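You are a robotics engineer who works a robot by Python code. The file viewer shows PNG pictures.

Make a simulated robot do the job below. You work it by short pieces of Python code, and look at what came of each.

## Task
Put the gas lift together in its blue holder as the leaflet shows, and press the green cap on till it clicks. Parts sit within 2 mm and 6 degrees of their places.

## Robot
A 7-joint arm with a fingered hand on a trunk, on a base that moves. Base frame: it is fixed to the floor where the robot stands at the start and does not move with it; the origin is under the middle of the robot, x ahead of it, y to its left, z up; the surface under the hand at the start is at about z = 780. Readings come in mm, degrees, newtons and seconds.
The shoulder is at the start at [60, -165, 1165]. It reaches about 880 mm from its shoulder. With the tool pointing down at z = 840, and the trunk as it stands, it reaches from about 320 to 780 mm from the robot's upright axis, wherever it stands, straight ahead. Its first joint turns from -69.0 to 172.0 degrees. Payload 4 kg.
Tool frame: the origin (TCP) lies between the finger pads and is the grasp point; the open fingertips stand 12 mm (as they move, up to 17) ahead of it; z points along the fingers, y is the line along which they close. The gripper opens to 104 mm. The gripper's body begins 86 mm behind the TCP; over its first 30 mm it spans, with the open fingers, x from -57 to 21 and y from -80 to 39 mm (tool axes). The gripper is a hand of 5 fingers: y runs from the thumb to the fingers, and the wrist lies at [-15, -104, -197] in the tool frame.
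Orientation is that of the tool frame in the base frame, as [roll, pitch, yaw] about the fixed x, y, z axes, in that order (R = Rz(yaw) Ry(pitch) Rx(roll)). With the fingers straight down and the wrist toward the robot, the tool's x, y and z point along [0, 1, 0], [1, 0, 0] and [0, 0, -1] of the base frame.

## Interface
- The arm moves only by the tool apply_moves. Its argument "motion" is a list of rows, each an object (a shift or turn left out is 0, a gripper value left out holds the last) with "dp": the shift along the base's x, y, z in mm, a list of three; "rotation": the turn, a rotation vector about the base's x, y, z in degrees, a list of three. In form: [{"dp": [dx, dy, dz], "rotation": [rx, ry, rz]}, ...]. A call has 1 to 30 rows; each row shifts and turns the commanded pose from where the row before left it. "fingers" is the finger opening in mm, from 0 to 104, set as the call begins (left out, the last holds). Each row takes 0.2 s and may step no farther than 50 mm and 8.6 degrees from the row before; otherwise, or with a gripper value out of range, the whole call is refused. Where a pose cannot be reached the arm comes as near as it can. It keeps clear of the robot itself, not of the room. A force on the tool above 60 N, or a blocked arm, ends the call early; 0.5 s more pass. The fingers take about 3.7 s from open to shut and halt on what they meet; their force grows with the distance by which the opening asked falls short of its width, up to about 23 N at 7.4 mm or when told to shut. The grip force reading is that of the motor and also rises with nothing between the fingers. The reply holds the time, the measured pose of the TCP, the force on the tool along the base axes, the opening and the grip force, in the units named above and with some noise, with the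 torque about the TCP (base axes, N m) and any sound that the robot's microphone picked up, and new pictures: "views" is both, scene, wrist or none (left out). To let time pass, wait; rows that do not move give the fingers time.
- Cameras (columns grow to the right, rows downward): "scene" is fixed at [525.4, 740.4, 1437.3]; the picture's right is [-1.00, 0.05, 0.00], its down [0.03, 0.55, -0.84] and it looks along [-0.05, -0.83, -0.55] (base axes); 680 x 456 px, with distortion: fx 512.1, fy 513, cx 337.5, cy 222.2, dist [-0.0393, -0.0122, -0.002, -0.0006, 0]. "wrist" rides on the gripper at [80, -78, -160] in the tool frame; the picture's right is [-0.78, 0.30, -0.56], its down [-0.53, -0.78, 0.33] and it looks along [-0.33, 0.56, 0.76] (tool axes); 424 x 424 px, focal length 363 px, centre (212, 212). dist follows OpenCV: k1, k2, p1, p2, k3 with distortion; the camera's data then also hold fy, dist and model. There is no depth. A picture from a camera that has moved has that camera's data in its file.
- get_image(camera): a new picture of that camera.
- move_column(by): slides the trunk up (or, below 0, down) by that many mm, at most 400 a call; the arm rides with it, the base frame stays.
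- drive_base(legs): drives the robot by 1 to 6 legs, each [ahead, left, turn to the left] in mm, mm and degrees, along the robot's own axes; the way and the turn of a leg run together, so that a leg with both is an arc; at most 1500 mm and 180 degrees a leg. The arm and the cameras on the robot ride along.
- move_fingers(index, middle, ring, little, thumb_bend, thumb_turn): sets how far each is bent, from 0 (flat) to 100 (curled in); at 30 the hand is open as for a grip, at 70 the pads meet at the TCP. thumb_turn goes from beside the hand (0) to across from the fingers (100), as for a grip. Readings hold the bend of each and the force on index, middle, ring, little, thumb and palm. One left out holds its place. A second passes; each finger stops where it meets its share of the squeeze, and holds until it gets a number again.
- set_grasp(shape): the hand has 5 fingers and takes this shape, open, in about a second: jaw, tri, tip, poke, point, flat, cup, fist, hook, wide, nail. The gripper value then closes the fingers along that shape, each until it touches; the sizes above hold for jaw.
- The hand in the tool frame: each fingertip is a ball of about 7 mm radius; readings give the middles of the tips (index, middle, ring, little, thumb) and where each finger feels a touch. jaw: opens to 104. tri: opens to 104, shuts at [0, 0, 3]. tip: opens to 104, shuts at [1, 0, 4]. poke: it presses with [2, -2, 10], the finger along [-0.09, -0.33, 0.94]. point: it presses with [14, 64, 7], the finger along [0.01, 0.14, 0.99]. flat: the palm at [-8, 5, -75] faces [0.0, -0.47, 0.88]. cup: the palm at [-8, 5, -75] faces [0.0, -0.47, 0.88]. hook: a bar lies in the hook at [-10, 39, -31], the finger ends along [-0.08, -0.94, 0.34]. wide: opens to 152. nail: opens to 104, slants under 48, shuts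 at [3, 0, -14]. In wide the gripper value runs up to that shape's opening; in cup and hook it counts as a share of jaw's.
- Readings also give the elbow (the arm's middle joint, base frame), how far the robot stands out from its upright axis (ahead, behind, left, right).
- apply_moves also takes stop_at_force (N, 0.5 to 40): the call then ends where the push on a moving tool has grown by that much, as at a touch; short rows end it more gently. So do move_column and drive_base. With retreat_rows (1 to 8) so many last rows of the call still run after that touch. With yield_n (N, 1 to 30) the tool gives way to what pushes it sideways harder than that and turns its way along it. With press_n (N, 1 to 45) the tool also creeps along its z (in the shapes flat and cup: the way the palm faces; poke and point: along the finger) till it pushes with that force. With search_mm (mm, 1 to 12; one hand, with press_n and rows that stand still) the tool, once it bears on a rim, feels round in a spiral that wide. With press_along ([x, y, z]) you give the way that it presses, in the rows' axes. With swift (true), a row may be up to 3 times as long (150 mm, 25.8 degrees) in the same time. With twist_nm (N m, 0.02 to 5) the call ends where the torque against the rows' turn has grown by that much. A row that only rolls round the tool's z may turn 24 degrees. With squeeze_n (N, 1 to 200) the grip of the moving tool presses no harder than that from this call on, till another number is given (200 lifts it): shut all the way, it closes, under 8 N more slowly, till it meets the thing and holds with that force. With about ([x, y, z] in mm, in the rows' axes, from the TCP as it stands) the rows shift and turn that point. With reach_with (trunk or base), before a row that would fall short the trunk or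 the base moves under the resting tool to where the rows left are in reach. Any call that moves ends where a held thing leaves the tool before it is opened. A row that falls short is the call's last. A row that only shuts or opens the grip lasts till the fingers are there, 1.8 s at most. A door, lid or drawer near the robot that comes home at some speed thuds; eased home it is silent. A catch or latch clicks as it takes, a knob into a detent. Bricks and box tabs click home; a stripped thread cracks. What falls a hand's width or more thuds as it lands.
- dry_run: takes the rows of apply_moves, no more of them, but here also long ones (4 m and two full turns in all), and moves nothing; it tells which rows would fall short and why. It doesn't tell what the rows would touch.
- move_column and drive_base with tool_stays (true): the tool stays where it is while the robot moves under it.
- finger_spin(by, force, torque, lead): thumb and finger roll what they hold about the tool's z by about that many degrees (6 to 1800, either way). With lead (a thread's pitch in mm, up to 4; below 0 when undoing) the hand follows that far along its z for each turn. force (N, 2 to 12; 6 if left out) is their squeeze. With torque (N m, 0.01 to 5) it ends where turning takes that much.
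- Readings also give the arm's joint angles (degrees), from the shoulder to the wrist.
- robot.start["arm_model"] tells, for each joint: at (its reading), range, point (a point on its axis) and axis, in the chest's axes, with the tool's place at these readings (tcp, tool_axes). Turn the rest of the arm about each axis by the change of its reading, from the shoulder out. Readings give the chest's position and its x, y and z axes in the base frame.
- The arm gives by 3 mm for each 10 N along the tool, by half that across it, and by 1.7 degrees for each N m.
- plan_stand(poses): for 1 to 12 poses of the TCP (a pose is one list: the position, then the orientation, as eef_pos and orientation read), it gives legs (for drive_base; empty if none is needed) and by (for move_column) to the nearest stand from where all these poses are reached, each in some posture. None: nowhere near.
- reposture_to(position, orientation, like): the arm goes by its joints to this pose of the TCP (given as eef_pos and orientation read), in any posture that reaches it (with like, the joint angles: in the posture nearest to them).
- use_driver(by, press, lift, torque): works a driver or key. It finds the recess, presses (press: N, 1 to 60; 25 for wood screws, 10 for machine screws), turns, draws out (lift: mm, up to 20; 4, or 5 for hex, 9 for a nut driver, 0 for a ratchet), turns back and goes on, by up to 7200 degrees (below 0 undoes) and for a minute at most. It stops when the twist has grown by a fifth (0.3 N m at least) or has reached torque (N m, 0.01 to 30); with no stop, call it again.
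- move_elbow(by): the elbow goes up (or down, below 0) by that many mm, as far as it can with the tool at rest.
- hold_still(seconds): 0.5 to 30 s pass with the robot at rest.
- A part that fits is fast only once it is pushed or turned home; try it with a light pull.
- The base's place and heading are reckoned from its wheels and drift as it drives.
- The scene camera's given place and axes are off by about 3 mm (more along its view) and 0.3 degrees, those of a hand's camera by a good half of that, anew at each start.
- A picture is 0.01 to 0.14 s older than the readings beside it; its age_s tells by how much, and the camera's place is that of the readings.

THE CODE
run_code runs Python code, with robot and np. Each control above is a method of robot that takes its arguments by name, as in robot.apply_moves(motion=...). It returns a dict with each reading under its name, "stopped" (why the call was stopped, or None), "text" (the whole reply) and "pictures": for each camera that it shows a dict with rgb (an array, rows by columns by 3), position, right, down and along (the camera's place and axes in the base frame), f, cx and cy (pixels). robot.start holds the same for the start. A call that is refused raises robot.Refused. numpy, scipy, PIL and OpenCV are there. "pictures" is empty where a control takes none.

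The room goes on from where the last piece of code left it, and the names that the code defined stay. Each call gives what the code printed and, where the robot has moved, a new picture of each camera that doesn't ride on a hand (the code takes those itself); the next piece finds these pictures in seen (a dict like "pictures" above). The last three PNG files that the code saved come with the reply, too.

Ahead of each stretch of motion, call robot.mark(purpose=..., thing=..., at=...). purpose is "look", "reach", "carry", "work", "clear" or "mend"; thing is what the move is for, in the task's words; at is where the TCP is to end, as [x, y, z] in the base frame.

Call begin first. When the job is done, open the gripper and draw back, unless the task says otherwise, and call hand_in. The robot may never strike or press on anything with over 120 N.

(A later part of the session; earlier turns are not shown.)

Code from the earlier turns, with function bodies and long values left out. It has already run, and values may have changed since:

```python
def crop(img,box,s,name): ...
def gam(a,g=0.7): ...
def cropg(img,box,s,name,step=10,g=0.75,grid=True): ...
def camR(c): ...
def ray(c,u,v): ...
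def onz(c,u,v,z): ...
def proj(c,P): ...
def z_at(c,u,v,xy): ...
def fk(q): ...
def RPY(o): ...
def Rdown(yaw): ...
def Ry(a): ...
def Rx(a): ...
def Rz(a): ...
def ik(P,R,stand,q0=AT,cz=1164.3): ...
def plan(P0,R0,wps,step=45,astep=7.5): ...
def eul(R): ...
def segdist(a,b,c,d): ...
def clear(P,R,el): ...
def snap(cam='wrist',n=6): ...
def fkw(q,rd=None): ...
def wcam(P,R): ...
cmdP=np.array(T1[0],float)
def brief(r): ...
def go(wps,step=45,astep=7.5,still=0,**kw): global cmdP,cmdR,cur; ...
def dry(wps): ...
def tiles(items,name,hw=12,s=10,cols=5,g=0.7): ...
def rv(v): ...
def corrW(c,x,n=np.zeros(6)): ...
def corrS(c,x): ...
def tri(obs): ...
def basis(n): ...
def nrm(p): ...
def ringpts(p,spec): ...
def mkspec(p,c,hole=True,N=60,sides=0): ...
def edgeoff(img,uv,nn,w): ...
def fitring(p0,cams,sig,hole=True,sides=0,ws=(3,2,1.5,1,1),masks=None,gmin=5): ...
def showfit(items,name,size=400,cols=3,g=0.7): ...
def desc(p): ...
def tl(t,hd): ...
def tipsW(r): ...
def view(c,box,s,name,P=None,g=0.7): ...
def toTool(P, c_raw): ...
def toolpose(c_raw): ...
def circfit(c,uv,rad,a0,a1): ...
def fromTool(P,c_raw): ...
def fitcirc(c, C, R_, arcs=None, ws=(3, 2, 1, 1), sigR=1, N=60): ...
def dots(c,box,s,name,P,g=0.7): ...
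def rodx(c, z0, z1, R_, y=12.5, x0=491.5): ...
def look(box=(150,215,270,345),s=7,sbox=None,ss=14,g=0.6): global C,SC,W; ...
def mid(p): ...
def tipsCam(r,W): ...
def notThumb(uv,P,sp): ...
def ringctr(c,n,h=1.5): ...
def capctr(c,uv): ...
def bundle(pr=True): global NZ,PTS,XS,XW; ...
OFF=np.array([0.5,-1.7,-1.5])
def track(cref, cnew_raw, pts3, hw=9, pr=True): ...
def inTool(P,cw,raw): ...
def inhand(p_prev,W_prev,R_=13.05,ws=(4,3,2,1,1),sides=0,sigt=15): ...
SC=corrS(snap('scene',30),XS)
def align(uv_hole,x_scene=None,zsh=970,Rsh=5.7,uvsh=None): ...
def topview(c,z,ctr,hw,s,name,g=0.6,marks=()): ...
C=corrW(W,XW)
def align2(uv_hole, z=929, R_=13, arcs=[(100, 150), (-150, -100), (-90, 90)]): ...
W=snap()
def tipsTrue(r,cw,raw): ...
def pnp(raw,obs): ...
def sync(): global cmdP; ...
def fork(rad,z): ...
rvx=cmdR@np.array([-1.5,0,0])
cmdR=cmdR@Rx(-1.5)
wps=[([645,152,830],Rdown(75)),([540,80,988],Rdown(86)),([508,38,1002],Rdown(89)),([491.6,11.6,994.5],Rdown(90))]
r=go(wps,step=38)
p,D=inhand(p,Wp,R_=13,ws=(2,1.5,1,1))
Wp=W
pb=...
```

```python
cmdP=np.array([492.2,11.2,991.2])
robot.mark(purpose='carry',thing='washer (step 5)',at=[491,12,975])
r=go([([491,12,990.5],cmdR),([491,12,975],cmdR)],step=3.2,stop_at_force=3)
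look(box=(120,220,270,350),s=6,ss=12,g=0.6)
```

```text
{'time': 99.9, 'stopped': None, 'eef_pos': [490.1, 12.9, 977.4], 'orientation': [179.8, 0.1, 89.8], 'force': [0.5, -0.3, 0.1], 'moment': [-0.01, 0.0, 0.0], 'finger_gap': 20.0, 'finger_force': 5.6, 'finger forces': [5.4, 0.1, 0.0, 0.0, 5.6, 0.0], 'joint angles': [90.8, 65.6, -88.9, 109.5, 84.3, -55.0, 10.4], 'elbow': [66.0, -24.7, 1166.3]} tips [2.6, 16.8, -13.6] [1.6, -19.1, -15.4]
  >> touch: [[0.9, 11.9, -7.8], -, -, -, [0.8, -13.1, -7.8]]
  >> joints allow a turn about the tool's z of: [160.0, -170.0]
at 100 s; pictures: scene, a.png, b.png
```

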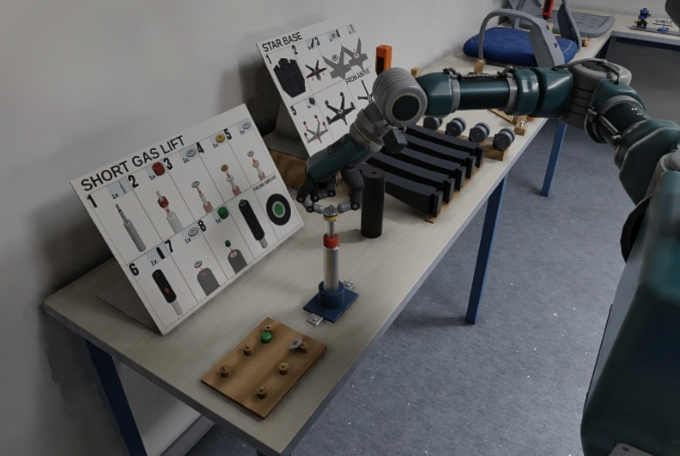

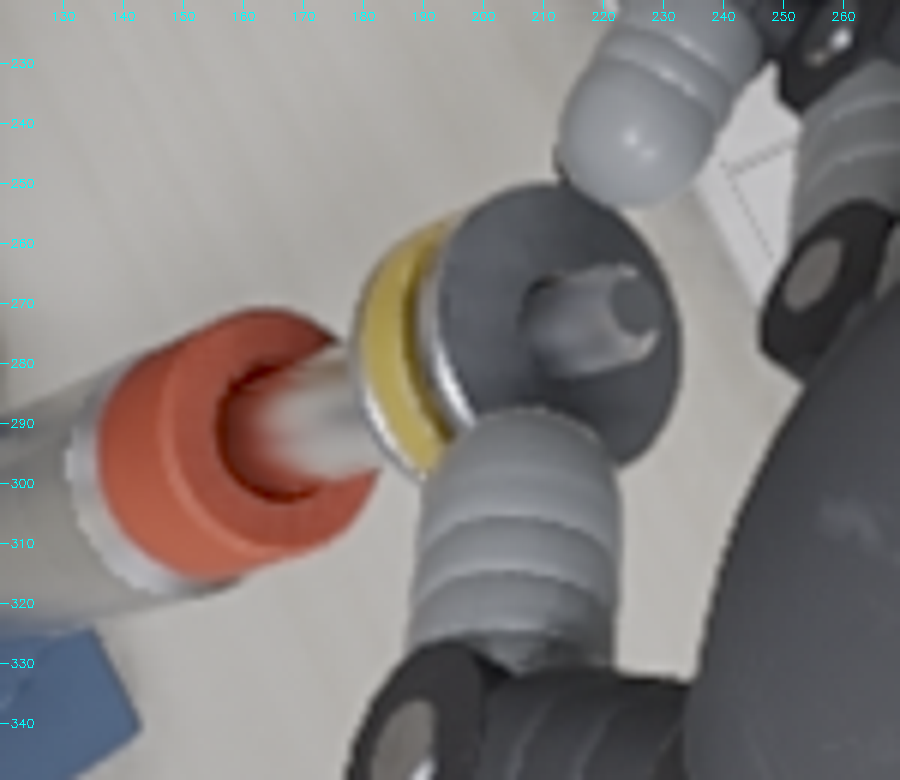

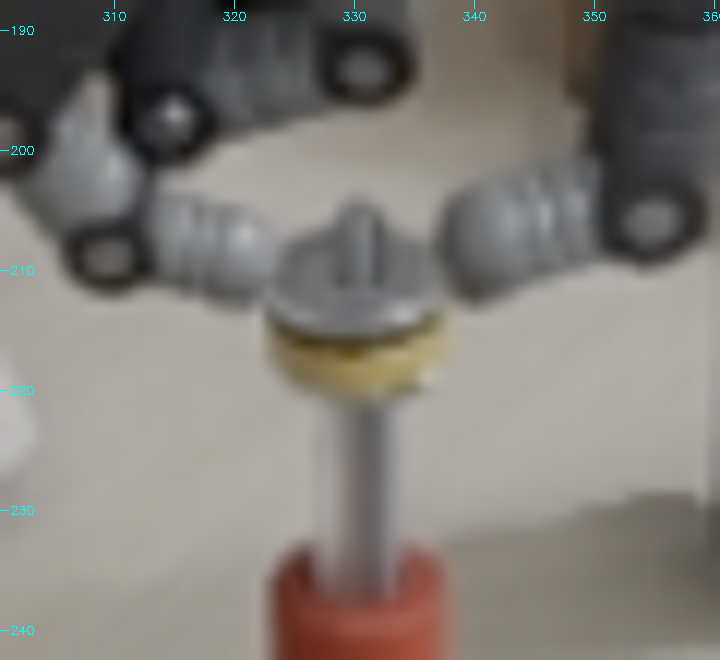

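```python
robot.mark(purpose='clear',thing='washer (step 5)',at=list(cmdP))
r=go([(cmdP,cmdR)],fingers=38)
W=snap();view(corrW(W,XW),(120,220,270,350),5,'c.png',g=0.6);Wstack=W;Sstack=corrS(snap('scene',12),XS)
cmdP=np.array([490.7,12.4,976.2])
Rt_=Rdown(60);T=np.array([*PTS['tube'][:2],960])-Rt_@np.array([-2,-0.5,0])
robot.mark(purpose='reach',thing='black tube',at=list(T))
wps=[([490,11,1008],Rdown(90)),([470,-35,1018],Rdown(85)),(T+[10,25,20],Rdown(63)),(T,Rt_)]
dry(wps+[(T-[0,0,45],Rt_),([440,-100,1130],Rdown(75)),([491,14,1145],Rdown(92)),([491,14,965],Rdown(92))])
r=go(wps,step=38,fingers=48,squeeze_n=200)
r=robot.set_grasp(shape='tri');cur=r;brief(r);print(r['fingertips'])
look(box=(60,160,330,424),s=4,sbox=(335,120,415,245),ss=7,g=0.5)
pt,Dt=fitring([*PTS['tube'],0,0,25,4.5,152],[C],[5,5,.01,.01,.01,2,2,3],sides=10,ws=(5,4,3,2,1,1),gmin=3);print(desc(pt),toTool(pt[:3],W)+OFF)
dots(C,(60,160,330,424),4,'a.png',ringpts(pt,Dt[0][1])[0],g=0.5)
```

```text
{'time': 101.4, 'stopped': None, 'eef_pos': [490.3, 12.9, 977.5], 'orientation': [179.8, 0.1, 89.8], 'force': [-0.2, -0.4, -0.1], 'moment': [0.01, -0.01, 0.01], 'finger_gap': 37.1, 'finger_force': 0.1, 'finger forces': [0.1, 0.1, 0.0, 0.0, 0.0, 0.0], 'joint angles': [90.8, 65.6, -88.9, 109.5, 84.3, -55.0, 10.4], 'elbow': [66.0, -24.7, 1166.3]} tips [2.3, 26.3, -13.2] [2.2, -27.2, -14.8]
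  >> mean force: [-0.31, 0.08, -0.02]
  >> joints allow a turn about the tool's z of: [160.0, -170.0]
every row is in reach
fingertips at the last pose, as now bent (base frame): [[516.0, 18.0, 977.0], [486.0, 6.0, 1013.0], [485.0, -10.0, 1023.0], [483.0, -21.0, 1027.0], [463.0, 16.0, 979.0]]
{'time': 103.7, 'stopped': None, 'eef_pos': [391.7, -216.6, 957.1], 'orientation': [179.9, 0.0, 60.0], 'force': [-0.3, 0.1, -0.8], 'moment': [-0.02, -0.04, 0.0], 'finger_gap': 48.6, 'finger_force': 0.1, 'finger forces': [0.1, 0.0, 0.1, 0.0, 0.1, 0.0], 'joint angles': [87.8, 74.4, -88.1, 83.7, 86.5, -52.6, 4.6], 'elbow': [16.4, -12.5, 1158.6]} tips [1.0, 31.4, -13.3] [1.2, -31.6, -14.0]
  >> joints allow a turn about the tool's z of: [160.0, -80.0]
{'time': 104.6, 'stopped': None, 'eef_pos': [390.1, -217.3, 958.1], 'orientation': [180.0, 0.1, 60.1], 'force': [-0.4, 0.2, -0.5], 'moment': [0.01, -0.02, 0.02], 'finger_gap': 97.3, 'finger_force': 0.0, 'finger forces': [0.0, 0.0, 0.1, 0.0, 0.0, 0.1], 'joint angles': [87.7, 74.5, -88.2, 83.9, 86.3, -52.5, 4.8], 'elbow': [16.4, -12.5, 1158.6]} tips [7.6, 58.5, 3.1] [1.4, -58.4, 3.0]
[[7.6, 58.5, 3.1], [-9.5, 54.1, 5.2], [-24.7, -6.8, -55.6], [-36.8, -8.1, -62.9], [1.4, -58.4, 3.0]]
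top [ 389.17 -216.54  932.29] tilt 0.0 toward -22 OD 47.51 ID 9.15 h 154.41 [-0.88 -3.34 23.52]
at 105 s; pictures: scene, c.png, b.png, a.png
```

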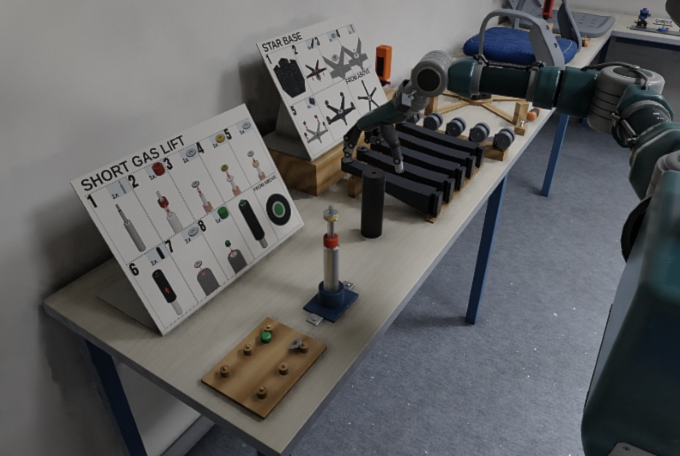

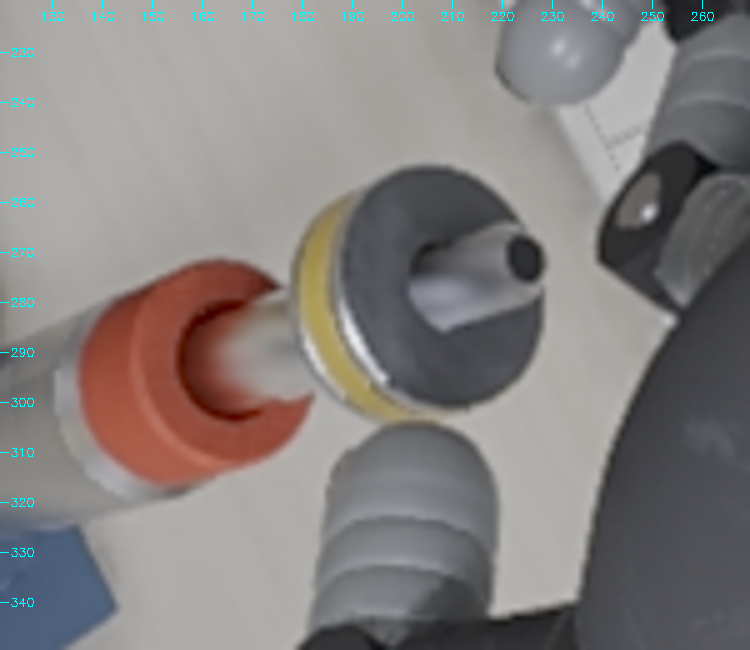

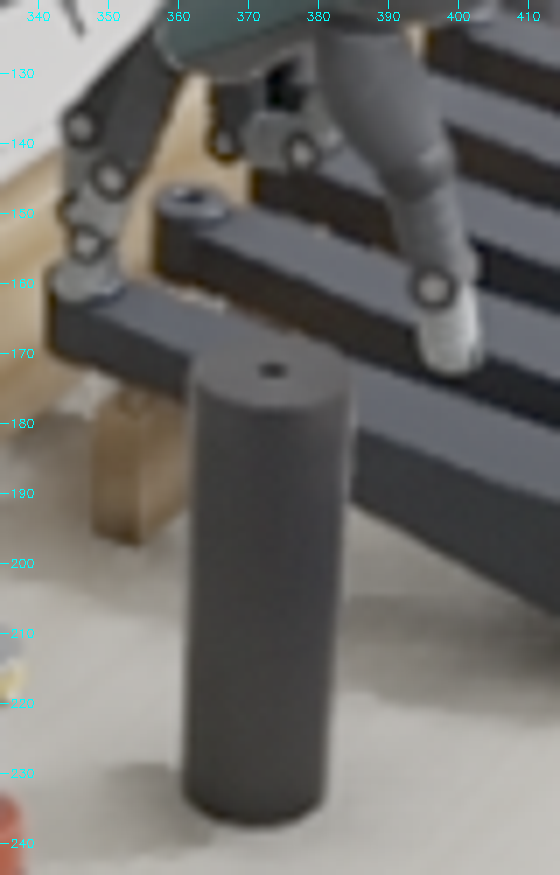

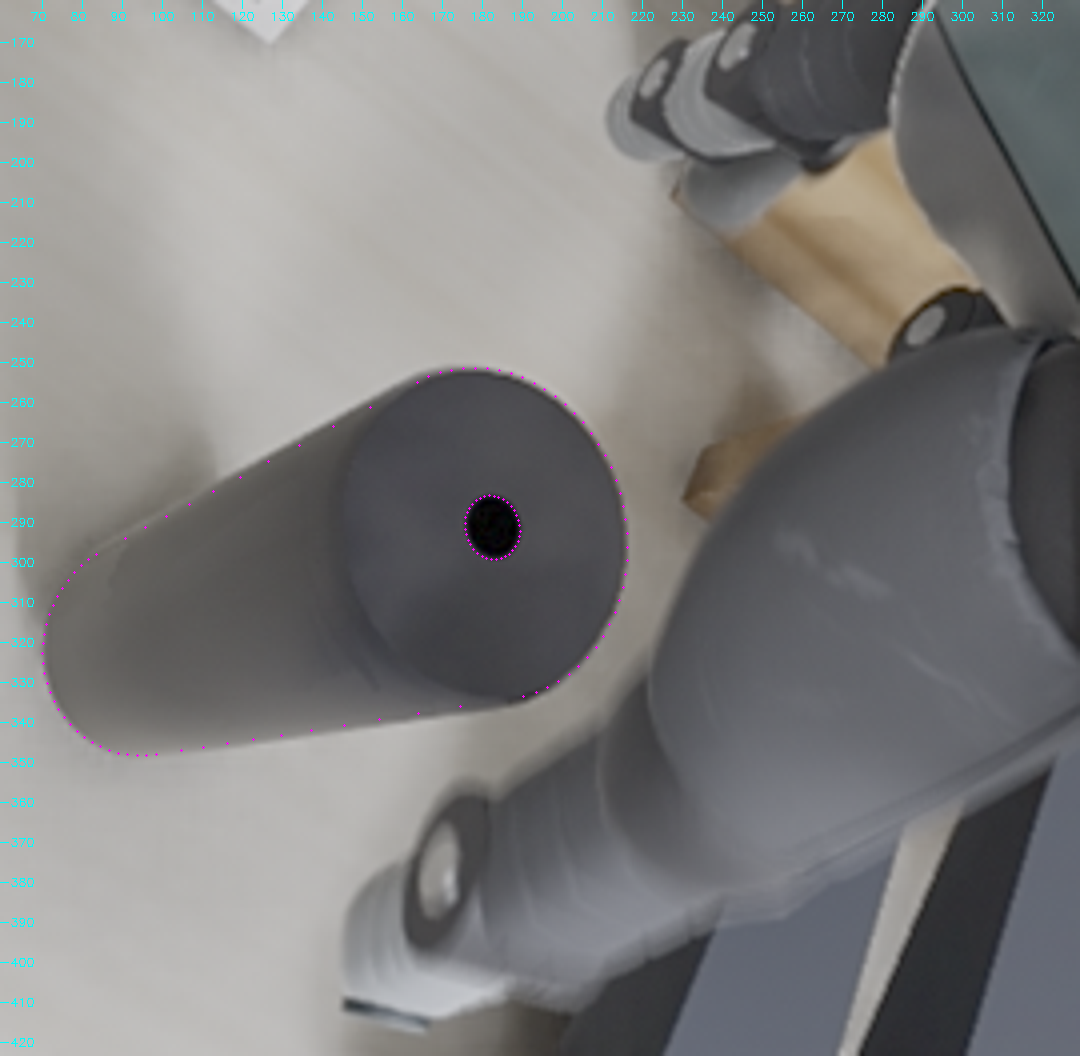

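```python
cmdP=np.array([390.5,-217.2,958.5]);T=cmdP+cmdR@np.array([0.9,-2.8,40.5])
robot.mark(purpose='reach',thing='black tube',at=list(T))
r=go([(T,cmdR)],step=8,fingers=60)
look(box=(60,160,330,424),s=4,sbox=(335,120,415,245),ss=7,g=0.5);print(cur['fingertips'])
mt=lambda uv,P,sp:~((uv[:,0]>225)&(uv[:,1]>255))
pt,Dt=fitring(pt,[C],[5,5,.01,.01,.01,.05,.05,3],sides=10,ws=(5,4,3,2,1,1),gmin=3,masks=[mt]);print(desc(pt),toTool(pt[:3],W)+OFF);Wp=W
dots(C,(60,160,330,424),4,'a.png',ringpts(pt,Dt[0][1])[0],g=0.5)
```

```text
{'time': 106.8, 'stopped': None, 'eef_pos': [388.8, -212.9, 918.1], 'orientation': [179.9, 0.1, 60.0], 'force': [-0.1, 0.5, 0.4], 'moment': [0.03, 0.02, -0.04], 'finger_gap': 60.5, 'finger_force': 0.1, 'finger forces': [0.0, 0.1, 0.0, 0.0, 0.1, 0.0], 'joint angles': [83.3, 74.7, -89.2, 84.4, 85.0, -47.1, 5.7], 'elbow': [11.4, -15.2, 1151.6]} tips [8.1, 37.2, 3.5] [0.1, -37.3, 2.7]
  >> joints allow a turn about the tool's z of: [160.0, -80.0]
[[8.1, 37.2, 3.5], [-9.4, 37.1, 4.2], [-25.4, -6.8, -55.4], [-35.8, -8.3, -61.1], [0.1, -37.3, 2.7]]
top [ 389.46 -216.1   932.29] tilt 0.0 toward -46 OD 48.88 ID 7.37 h 149.54 [ -1.87  -0.34 -15.87]
at 107 s; pictures: scene, b.png, a.png
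```

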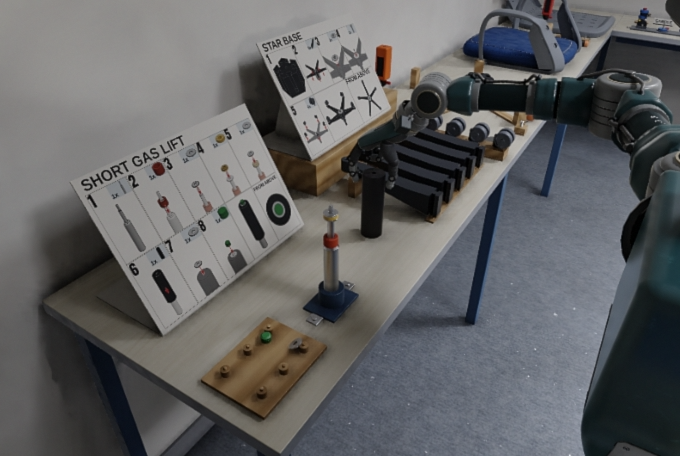

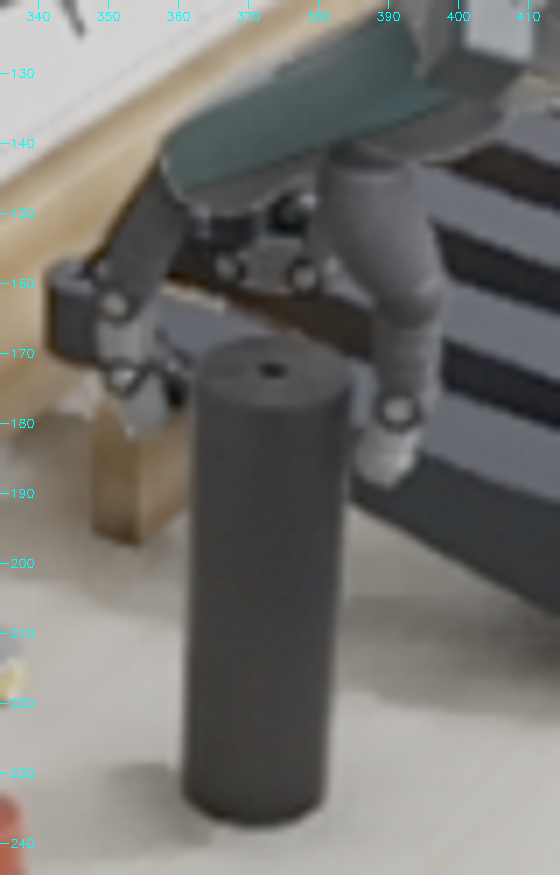

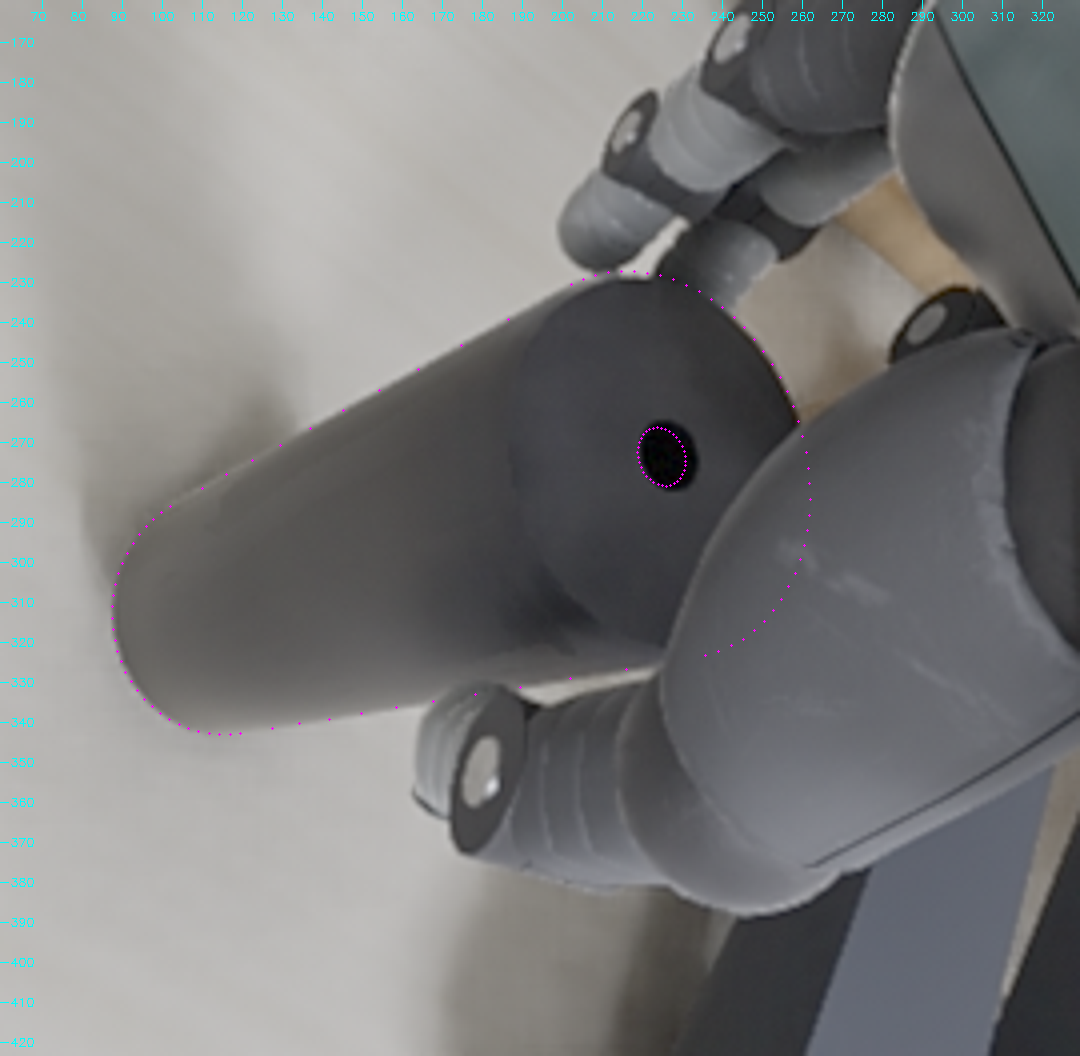

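```python
r=go([(cmdP+cmdR@np.array([-1,-0.3,1.5]),cmdR)],fingers=0,squeeze_n=16,still=5)
robot.mark(purpose='carry',thing='black tube',at=list(cmdP+[0,0,15]))
r=go([(cmdP+[0,0,15],cmdR)],step=4)
look(box=(60,160,330,424),s=4,sbox=(335,120,415,245),ss=7,g=0.5);print(cur['fingertips'])
def tubefit(pt,Wp):
    T0,R0=toolpose(Wp);T1,R1=toolpose(W);p0=pt.copy();p0[:3]=fromTool(toTool(pt[:3],Wp),W);n=R1@R0.T@nrm(pt)
    p0[3:5]=np.degrees(np.cross([0,0,1],n))[:2];p0[5:]=[23.9,4.55,152]
    p,D=fitring(p0,[C],[5,5,2,5,5,.02,.02,.3],sides=10,ws=(5,4,3,2,1,1),gmin=3,masks=[lambda uv,P,sp:(sp[1]==2)|~((uv[:,0]>225)&(uv[:,1]>255))]);print(desc(p),toTool(p[:3],W)+OFF,'bottom',p[:3]-152*nrm(p),toTool(p[:3]-152*nrm(p),W)+OFF);return p,D
pt,Dt=tubefit(pt,Wp);Wp=W
dots(C,(60,160,330,424),4,'a.png',ringpts(pt,Dt[0][1])[0],g=0.5)
```

```text
{'time': 108.5, 'stopped': None, 'eef_pos': [388.7, -214.2, 915.9], 'orientation': [179.8, 0.1, 60.0], 'force': [1.1, -1.4, -0.5], 'moment': [0.0, -0.03, 0.0], 'finger_gap': 41.3, 'finger_force': 16.0, 'finger forces': [8.4, 8.4, 0.0, 0.0, 15.8, 0.0], 'joint angles': [83.0, 74.7, -89.3, 84.2, 85.1, -46.7, 5.5], 'elbow': [11.4, -15.2, 1151.6]} tips [8.4, 27.1, 4.6] [-0.6, -30.1, 3.2]
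  >> mean force: [0.58, -0.9, -0.01]
  >> touch: [[7.4, 22.9, 4.1], [-7.1, 25.0, 3.4], -, -, [1.2, -25.5, 3.2]]
  >> joints allow a turn about the tool's z of: [160.0, -80.0]
{'time': 109.7, 'stopped': None, 'eef_pos': [387.7, -213.7, 932.1], 'orientation': [179.9, 0.1, 60.0], 'force': [-1.1, -0.1, -2.8], 'moment': [0.01, -0.01, 0.0], 'finger_gap': 39.4, 'finger_force': 16.3, 'finger forces': [7.7, 7.3, 0.0, 0.1, 15.2, 0.1], 'joint angles': [87.0, 74.9, -91.7, 84.6, 86.0, -48.3, 5.4], 'elbow': [10.6, -10.0, 1160.6]} tips [8.4, 27.1, 4.6] [-0.6, -30.1, 3.2]
  >> touch: [[8.0, 22.9, 3.9], [-6.5, 22.9, 4.4], -, -, [0.7, -24.8, 3.3]]
  >> joints allow a turn about the tool's z of: [160.0, -80.0]
[[8.4, 27.1, 4.6], [-8.4, 27.9, 4.0], [-25.1, -3.7, -66.1], [-36.7, -6.0, -70.1], [-0.6, -30.1, 3.2]]
top [ 389.   -217.84  947.03] tilt 2.0 toward -107 OD 47.81 ID 9.24 h 151.81 [ -2.62  -0.2  -16.89] bottom [ 390.56 -212.74  795.12] [  2.88  -1.72 135.  ]
at 110 s; pictures: scene, b.png, a.png
```

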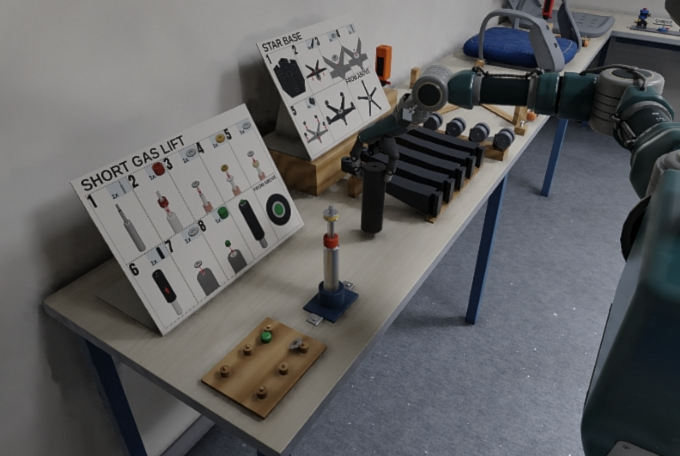

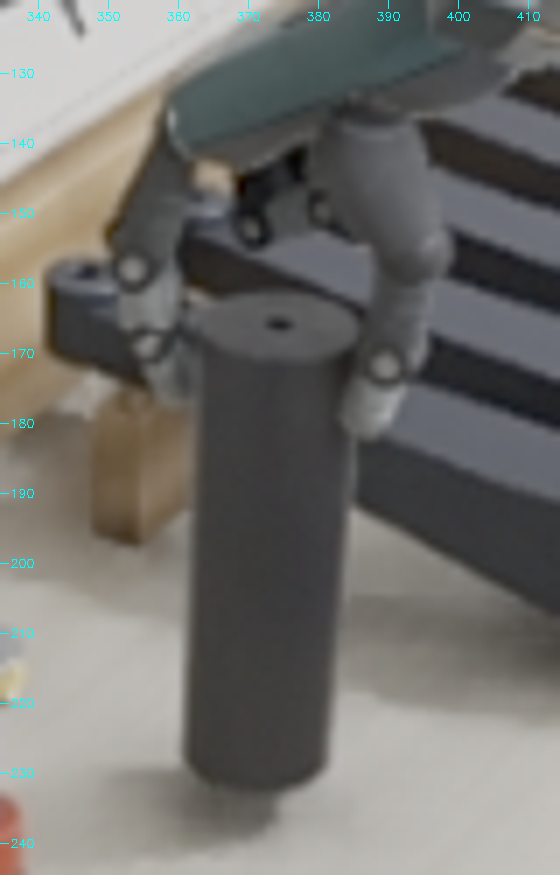

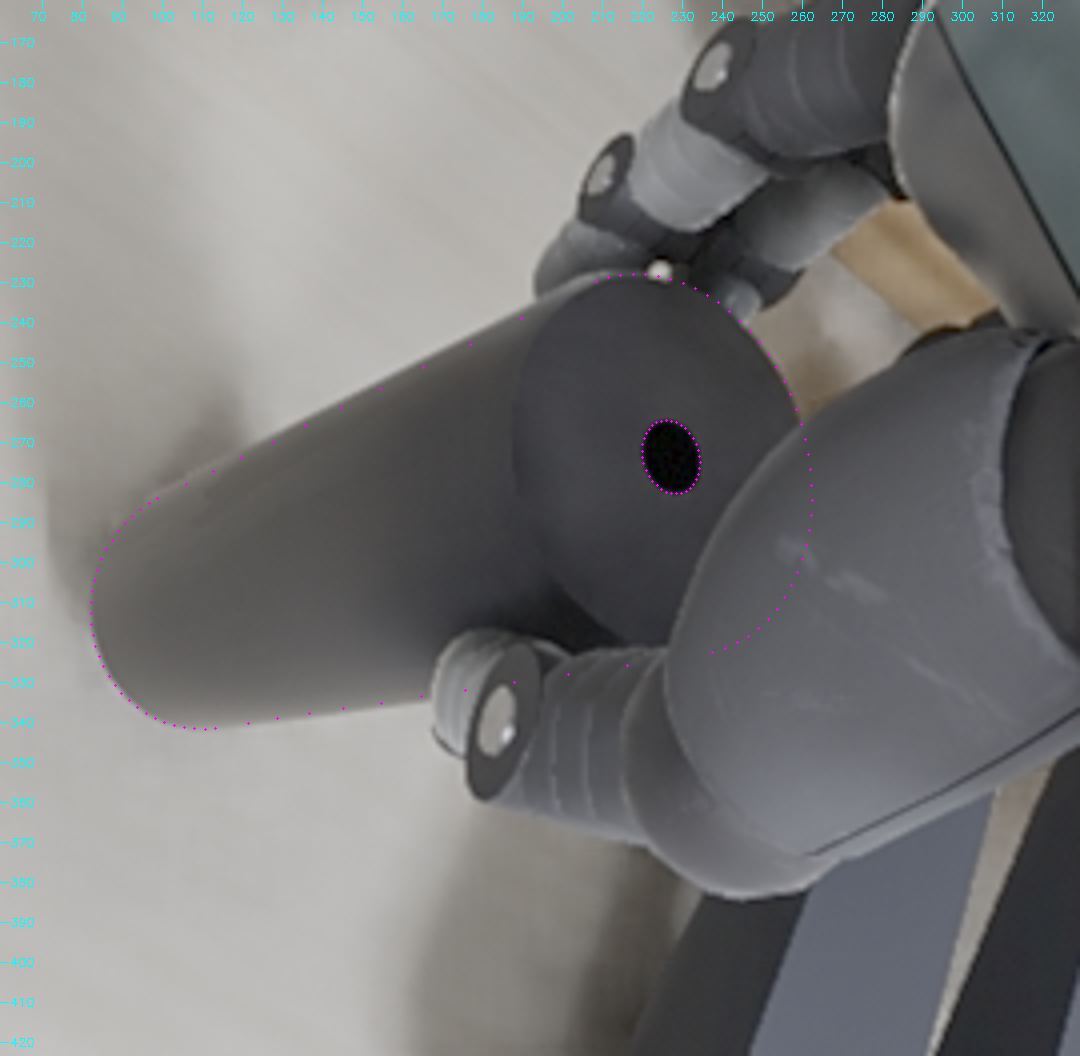

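```python
Rq=Rdown(100);T=np.array([491.6,13,1004])-Rq@np.array([1.0,-1,135])
robot.mark(purpose='carry',thing='black tube',at=list(T))
wps=[([395,-200,990],Rdown(65)),([445,-90,1125],Rdown(86)),([470,-35,1143],Rdown(95)),(T,Rq)]
dry(wps+[(T-[0,0,175],Rq)])
r=go(wps,step=34)
look(box=(20,200,280,400),s=4,sbox=(290,110,370,260),ss=7,g=0.5)
pt,Dt=tubefit(pt,Wp);Wp=W
dots(C,(20,200,280,400),4,'a.png',ringpts(pt,Dt[0][1])[0],g=0.5)
print(rodx(SC,1015,1040,23.9),rodx(SC,1080,1110,23.9),rodx(SC,973,979,13),rodx(SC,935,955,6),rodx(SC,915,925,13))
```

```text
every row is in reach
fingertips at the last pose, as now bent (base frame): [[518.0, 28.0, 961.0], [522.0, 10.0, 961.0], [493.0, -11.0, 1031.0], [493.0, -23.0, 1036.0], [463.0, 9.0, 962.0]]
{'time': 112.5, 'stopped': None, 'eef_pos': [492.6, 14.4, 1140.7], 'orientation': [180.0, 0.4, 100.1], 'force': [0.3, 0.0, -3.7], 'moment': [-0.01, 0.0, 0.01], 'finger_gap': 39.5, 'finger_force': 15.8, 'finger forces': [7.7, 7.4, 0.0, 0.0, 15.2, 0.1], 'joint angles': [104.7, 59.5, -79.2, 98.1, 103.4, -75.1, -4.2], 'elbow': [99.5, -23.3, 1215.0]} tips [8.4, 27.1, 4.6] [-0.6, -30.1, 3.2]
  >> touch: [[7.7, 23.2, 3.8], [-8.0, 23.1, 3.5], -, -, [1.1, -24.4, 2.9]]
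  >> joints allow a turn about the tool's z of: [180.0, -100.0]
top [ 495.36   13.42 1156.58] tilt 2.6 toward -52 OD 47.80 ID 9.14 h 141.43 [ -1.74  -0.97 -18.18] bottom [ 491.02   18.94 1004.74] [  5.75  -4.07 133.6 ]
(np.float64(493.2), np.float64(48.2)) (np.float64(493.4), np.float64(47.8)) (np.float64(492.2), np.float64(24.6)) (np.float64(491.55), np.float64(8.1)) (np.float64(492.05), np.float64(25.3))
at 112 s; pictures: scene, b.png, a.png
```

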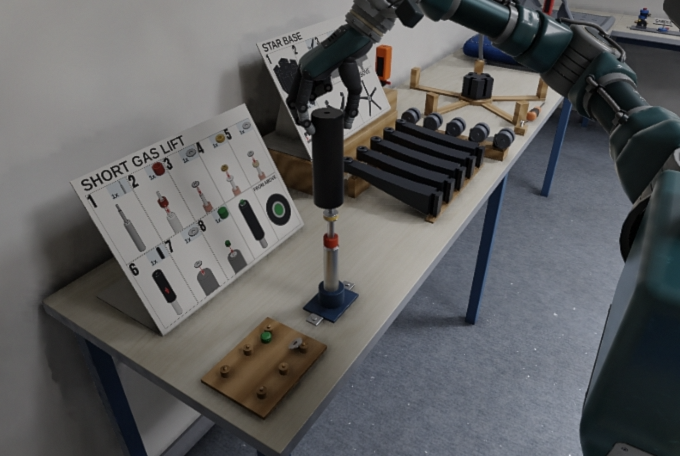

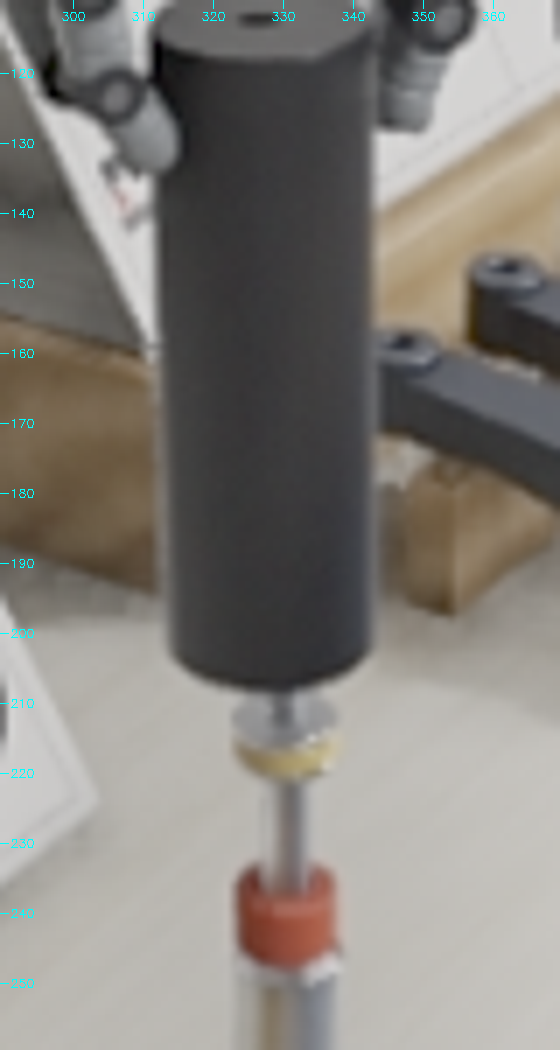

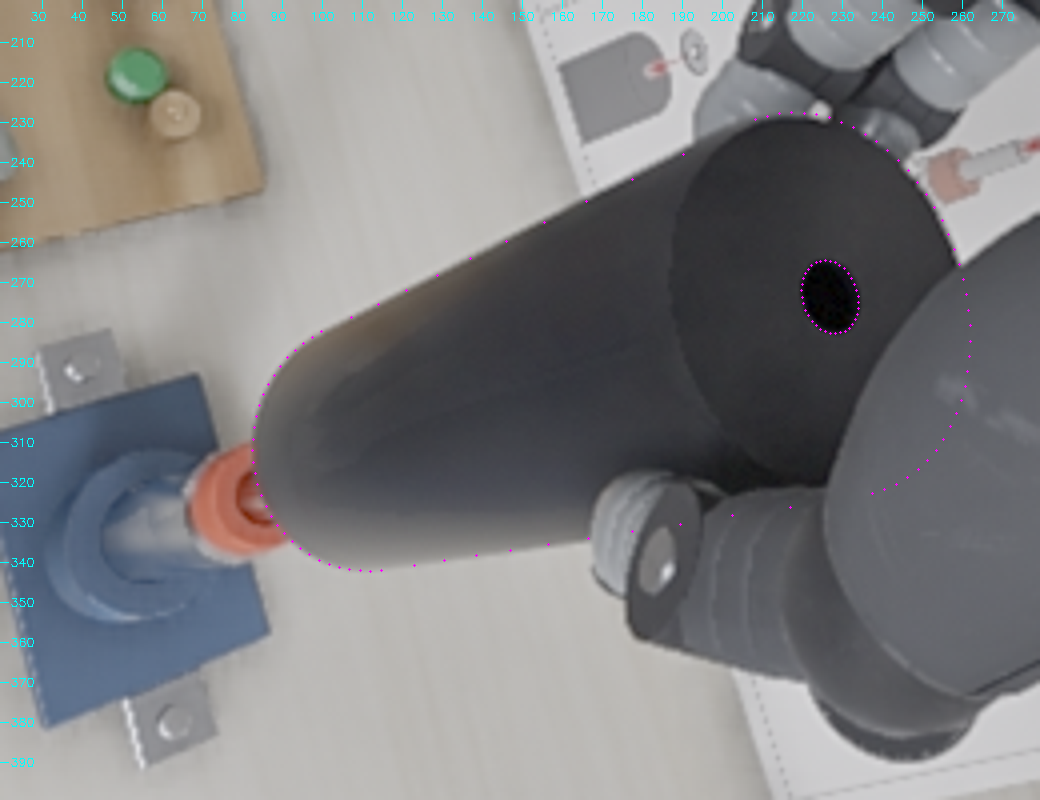

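```python
pr,Dr=fitring([*onz(C,85,323.5,929),0,0,13,6.6,16.3],[C],[5,5,1e-4,1e-4,1e-4,1e-4,1e-4,1e-4],sides=4,ws=(2,1.5,1,1),masks=[lambda uv,P,sp:np.hypot(uv[:,0]-112,uv[:,1]-312)>32]);print(desc(pr))
cw4=pnp(W,[([492.05,13,929],proj(C,pr[:3])[0]),(PTS['h1'],(69,292.7)),(PTS['h3'],(30.7,381.3)),(PTS['b1'],(85.5,246.7)),(PTS['cap'],(54,217.8))])
print('rod in cw4',onz(cw4,*proj(C,pr[:3])[0],929))
p0=np.array([493.5,13,1157,0,0,23.9,4.55,151.5])
pj,Dj=fitring(p0,[cw4,SC],[5,5,5,5,5,1e-4,1e-4,1e-4],sides=14,ws=(5,4,3,2,1,1),gmin=3,masks=[lambda uv,P,sp:(sp[1]==2)|~((uv[:,0]>225)&(uv[:,1]>255)),None]);print(desc(pj),'bottom',pj[:3]-151.5*nrm(pj))
dots(cw4,(20,200,280,400),4,'a.png',np.vstack([ringpts(pj,Dj[0][1])[0],[[492.05,13,z] for z in (929,960,995)]]),g=0.5)
dots(SC,(290,100,370,260),7,'b.png',np.vstack([ringpts(pj,Dj[1][1])[0],[[492.05,13,z] for z in (929,960,995)]]),g=0.5)
```

```text
top [492.27  14.35 929.  ] tilt 0.0 toward 147 OD 26.00 ID 13.20 h 16.30
pnp [ 1.26  0.41 -1.26  0.01 -0.11  0.06] [-0.79  0.09  0.09  0.28  0.16  0.45  0.02 -0.55  0.46 -0.69]
rod in cw4 [492.54  12.43 929.  ]
top [ 496.81   11.05 1155.66] tilt 1.8 toward -57 OD 47.80 ID 9.10 h 151.50 bottom [ 494.14   15.09 1004.23]
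at 112 s; pictures: a.png, b.png
```

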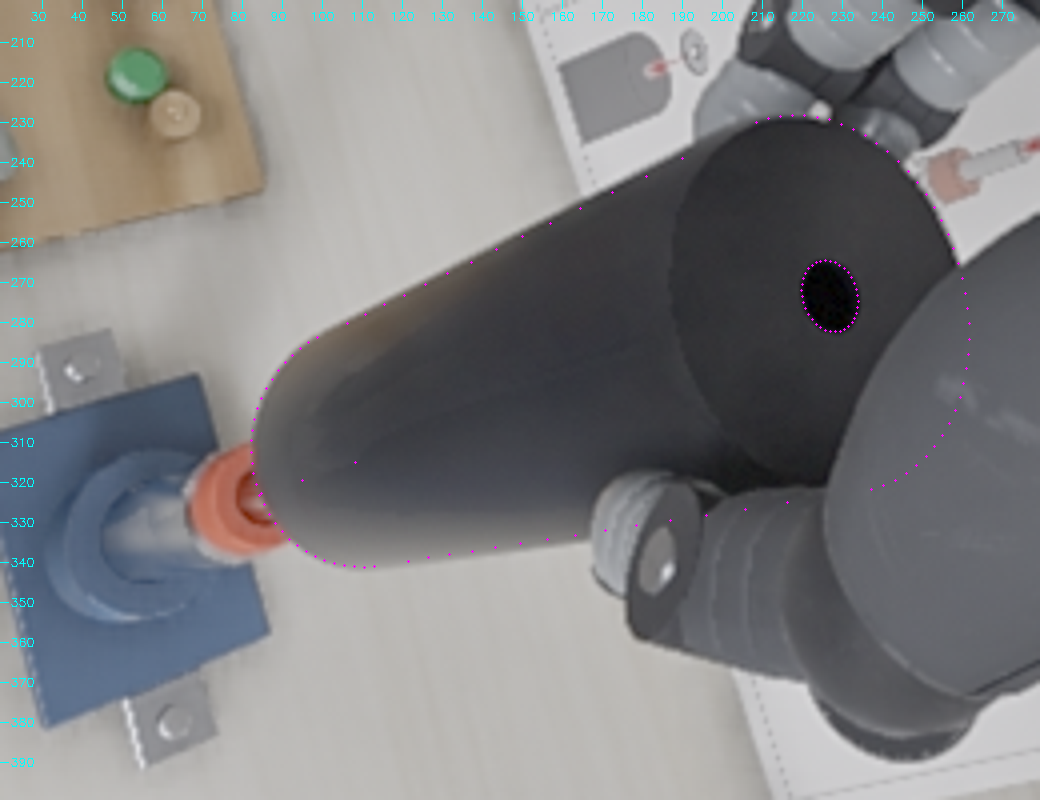

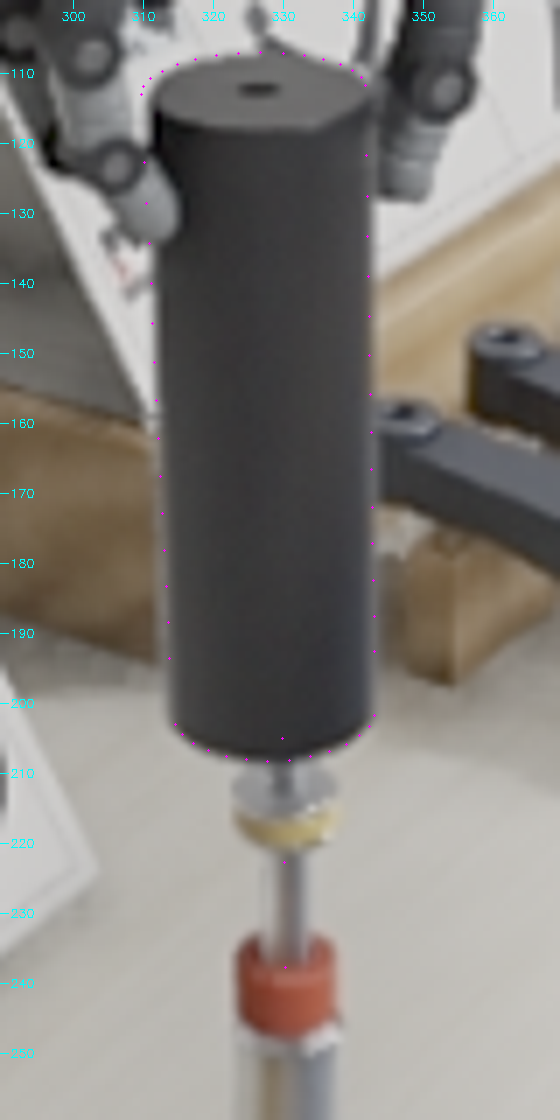

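```python
Rq2=Rx(-1.0)@Ry(-0.1)@cmdR;T=cmdP+[-1.3,-0.7,0]
robot.mark(purpose='carry',thing='black tube',at=list(T-[0,0,172]))
r=go([(T-[0,0,6],Rq2),(T-[0,0,62],Rq2)],step=5,stop_at_force=4)
look(box=(20,200,280,400),s=4,sbox=(290,130,370,280),ss=7,g=0.5)
zb=cur['eef_pos'][2]-136
print(rodx(SC,zb+10,zb+35,23.9),rodx(SC,zb+80,zb+110,23.9),rodx(SC,915,922,13))
```

```text
{'time': 115.6, 'stopped': None, 'eef_pos': [491.3, 14.5, 1078.0], 'orientation': [-179.8, 0.9, 100.1], 'force': [-0.7, 0.5, -4.0], 'moment': [0.02, -0.02, -0.01], 'finger_gap': 39.5, 'finger_force': 16.3, 'finger forces': [7.7, 7.3, 0.1, 0.1, 15.2, 0.0], 'joint angles': [98.0, 62.7, -80.6, 103.4, 98.9, -68.4, -4.2], 'elbow': [82.1, -23.5, 1190.6]} tips [8.4, 27.1, 4.6] [-0.6, -30.1, 3.2]
  >> touch: [[7.2, 22.6, 3.7], [-7.0, 22.6, 4.2], -, -, [0.8, -24.7, 3.0]]
  >> joints allow a turn about the tool's z of: [190.0, -150.0]
(np.float64(491.85), np.float64(48.7)) (np.float64(491.9), np.float64(47.0)) (np.float64(492.0), np.float64(25.2))
at 116 s; pictures: scene, a.png, b.png
```

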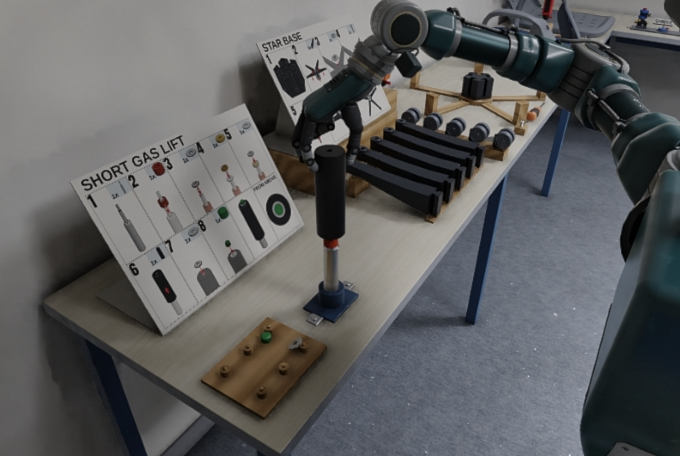

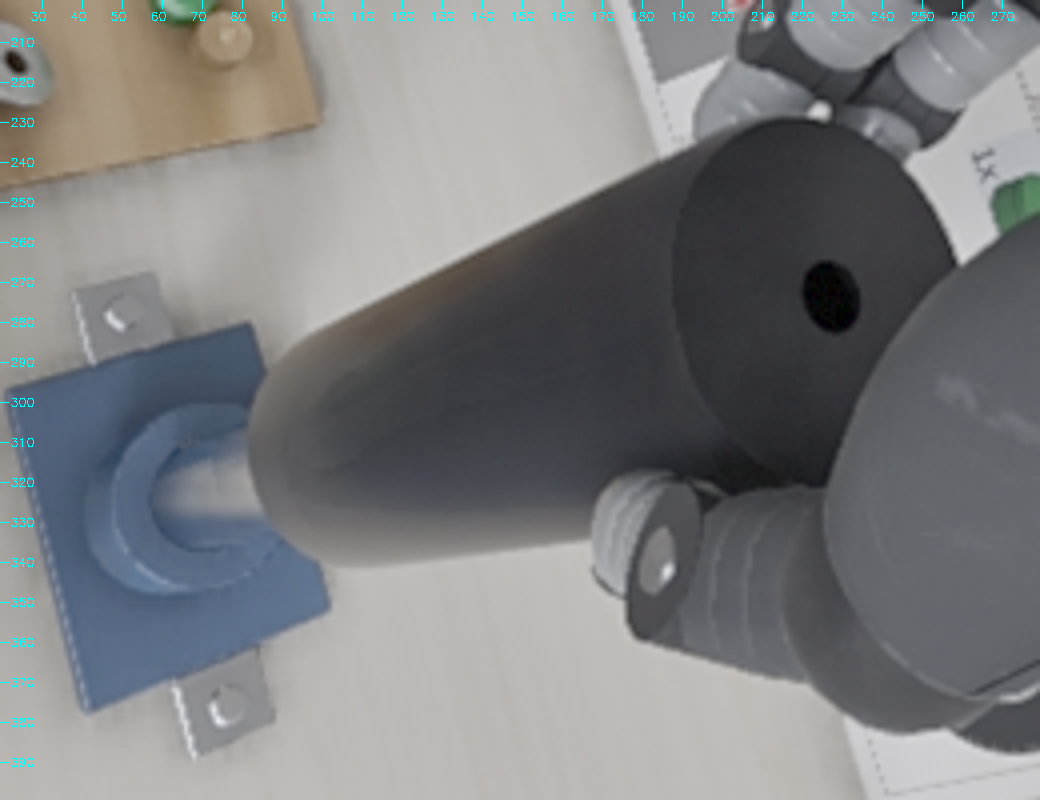

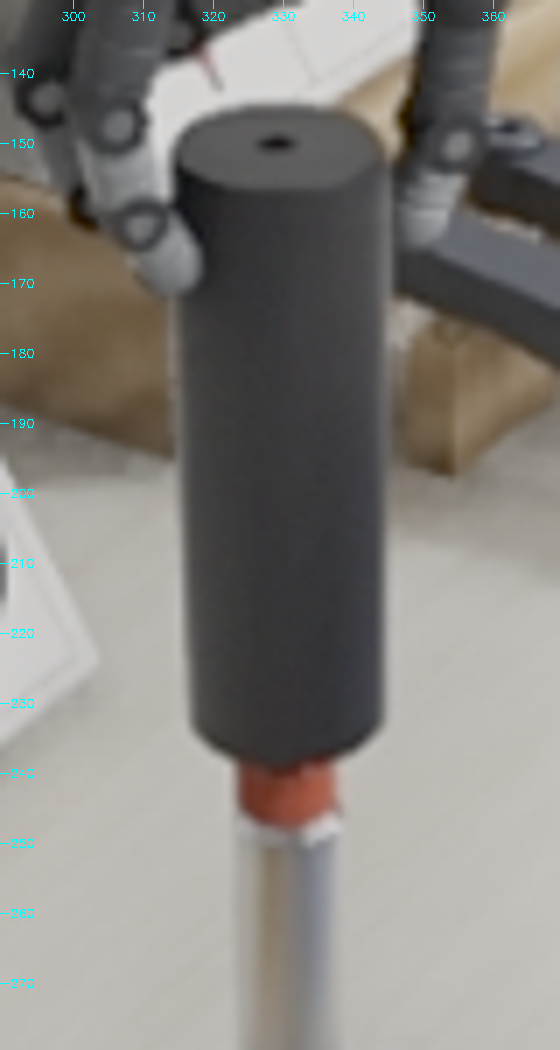

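```python
A=fitcirc(C,onz(C,71,323,817),23.5,[(-110,110)],ws=(2,1,1),sigR=.3)
p0=np.array([492,13,1094,0,0,23.9,4.55,151.5])
pj,Dj=fitring(p0,[C],[5,5,1e-4,5,5,1e-4,1e-4,1e-4],sides=14,ws=(5,4,3,2,1,1),gmin=3,masks=[lambda uv,P,sp:(sp[1]==2)|~((uv[:,0]>225)&(uv[:,1]>255))])
l=np.array([0.56,0.83]);et=(pj[:2]-A[0][:2])@l;eb=((pj[:3]-151.5*nrm(pj))[:2]-A[0][:2])@l;print(A[:2],desc(pj),'lat top',et,'bottom',eb)
dy=-float(np.clip((et+eb)/2/0.83,-1.5,1.5))
r=go([(cmdP+[0,dy,-20],cmdR),(cmdP+[0,dy,-114],cmdR)],step=5,stop_at_force=5)
look(box=(40,200,290,400),s=4,sbox=(290,170,370,320),ss=7,g=0.5)
```

```text
(array([493.08,  14.28, 817.  ]), np.float64(23.478113410860036)) top [ 493.58   11.82 1094.  ] tilt 1.8 toward -50 OD 47.80 ID 9.10 h 151.50 lat top -1.7635266818022903 bottom -0.45571787178433426
{'time': 121.2, 'stopped': "stopped in row 24: the force on the tool changed by as much as was asked; the commanded pose now lies on the row's line, as far along as the tool got", 'eef_pos': [490.2, 13.9, 968.0], 'orientation': [179.9, 1.0, 99.9], 'force': [-1.6, 0.3, -2.7], 'moment': [-0.02, 0.05, 0.02], 'finger_gap': 39.8, 'finger_force': 15.8, 'finger forces': [7.9, 8.9, 0.0, 0.0, 15.9, 0.1], 'joint angles': [89.0, 65.1, -88.1, 106.9, 91.5, -54.1, -4.8], 'elbow': [70.4, -21.5, 1163.1]} tips [7.7, 27.4, 4.0] [0.1, -31.0, 2.9]
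  >> touch: [[8.1, 22.5, 3.8], [-6.0, 22.6, 4.5], -, -, [1.0, -25.8, 2.7]]
  >> joints allow a turn about the tool's z of: [170.0, -160.0]
  >> stopped in row 24: the force on the tool changed by as much as was asked; the commanded pose now lies on the row's line, as far along as the tool got
at 121 s; pictures: scene, a.png, b.png
```

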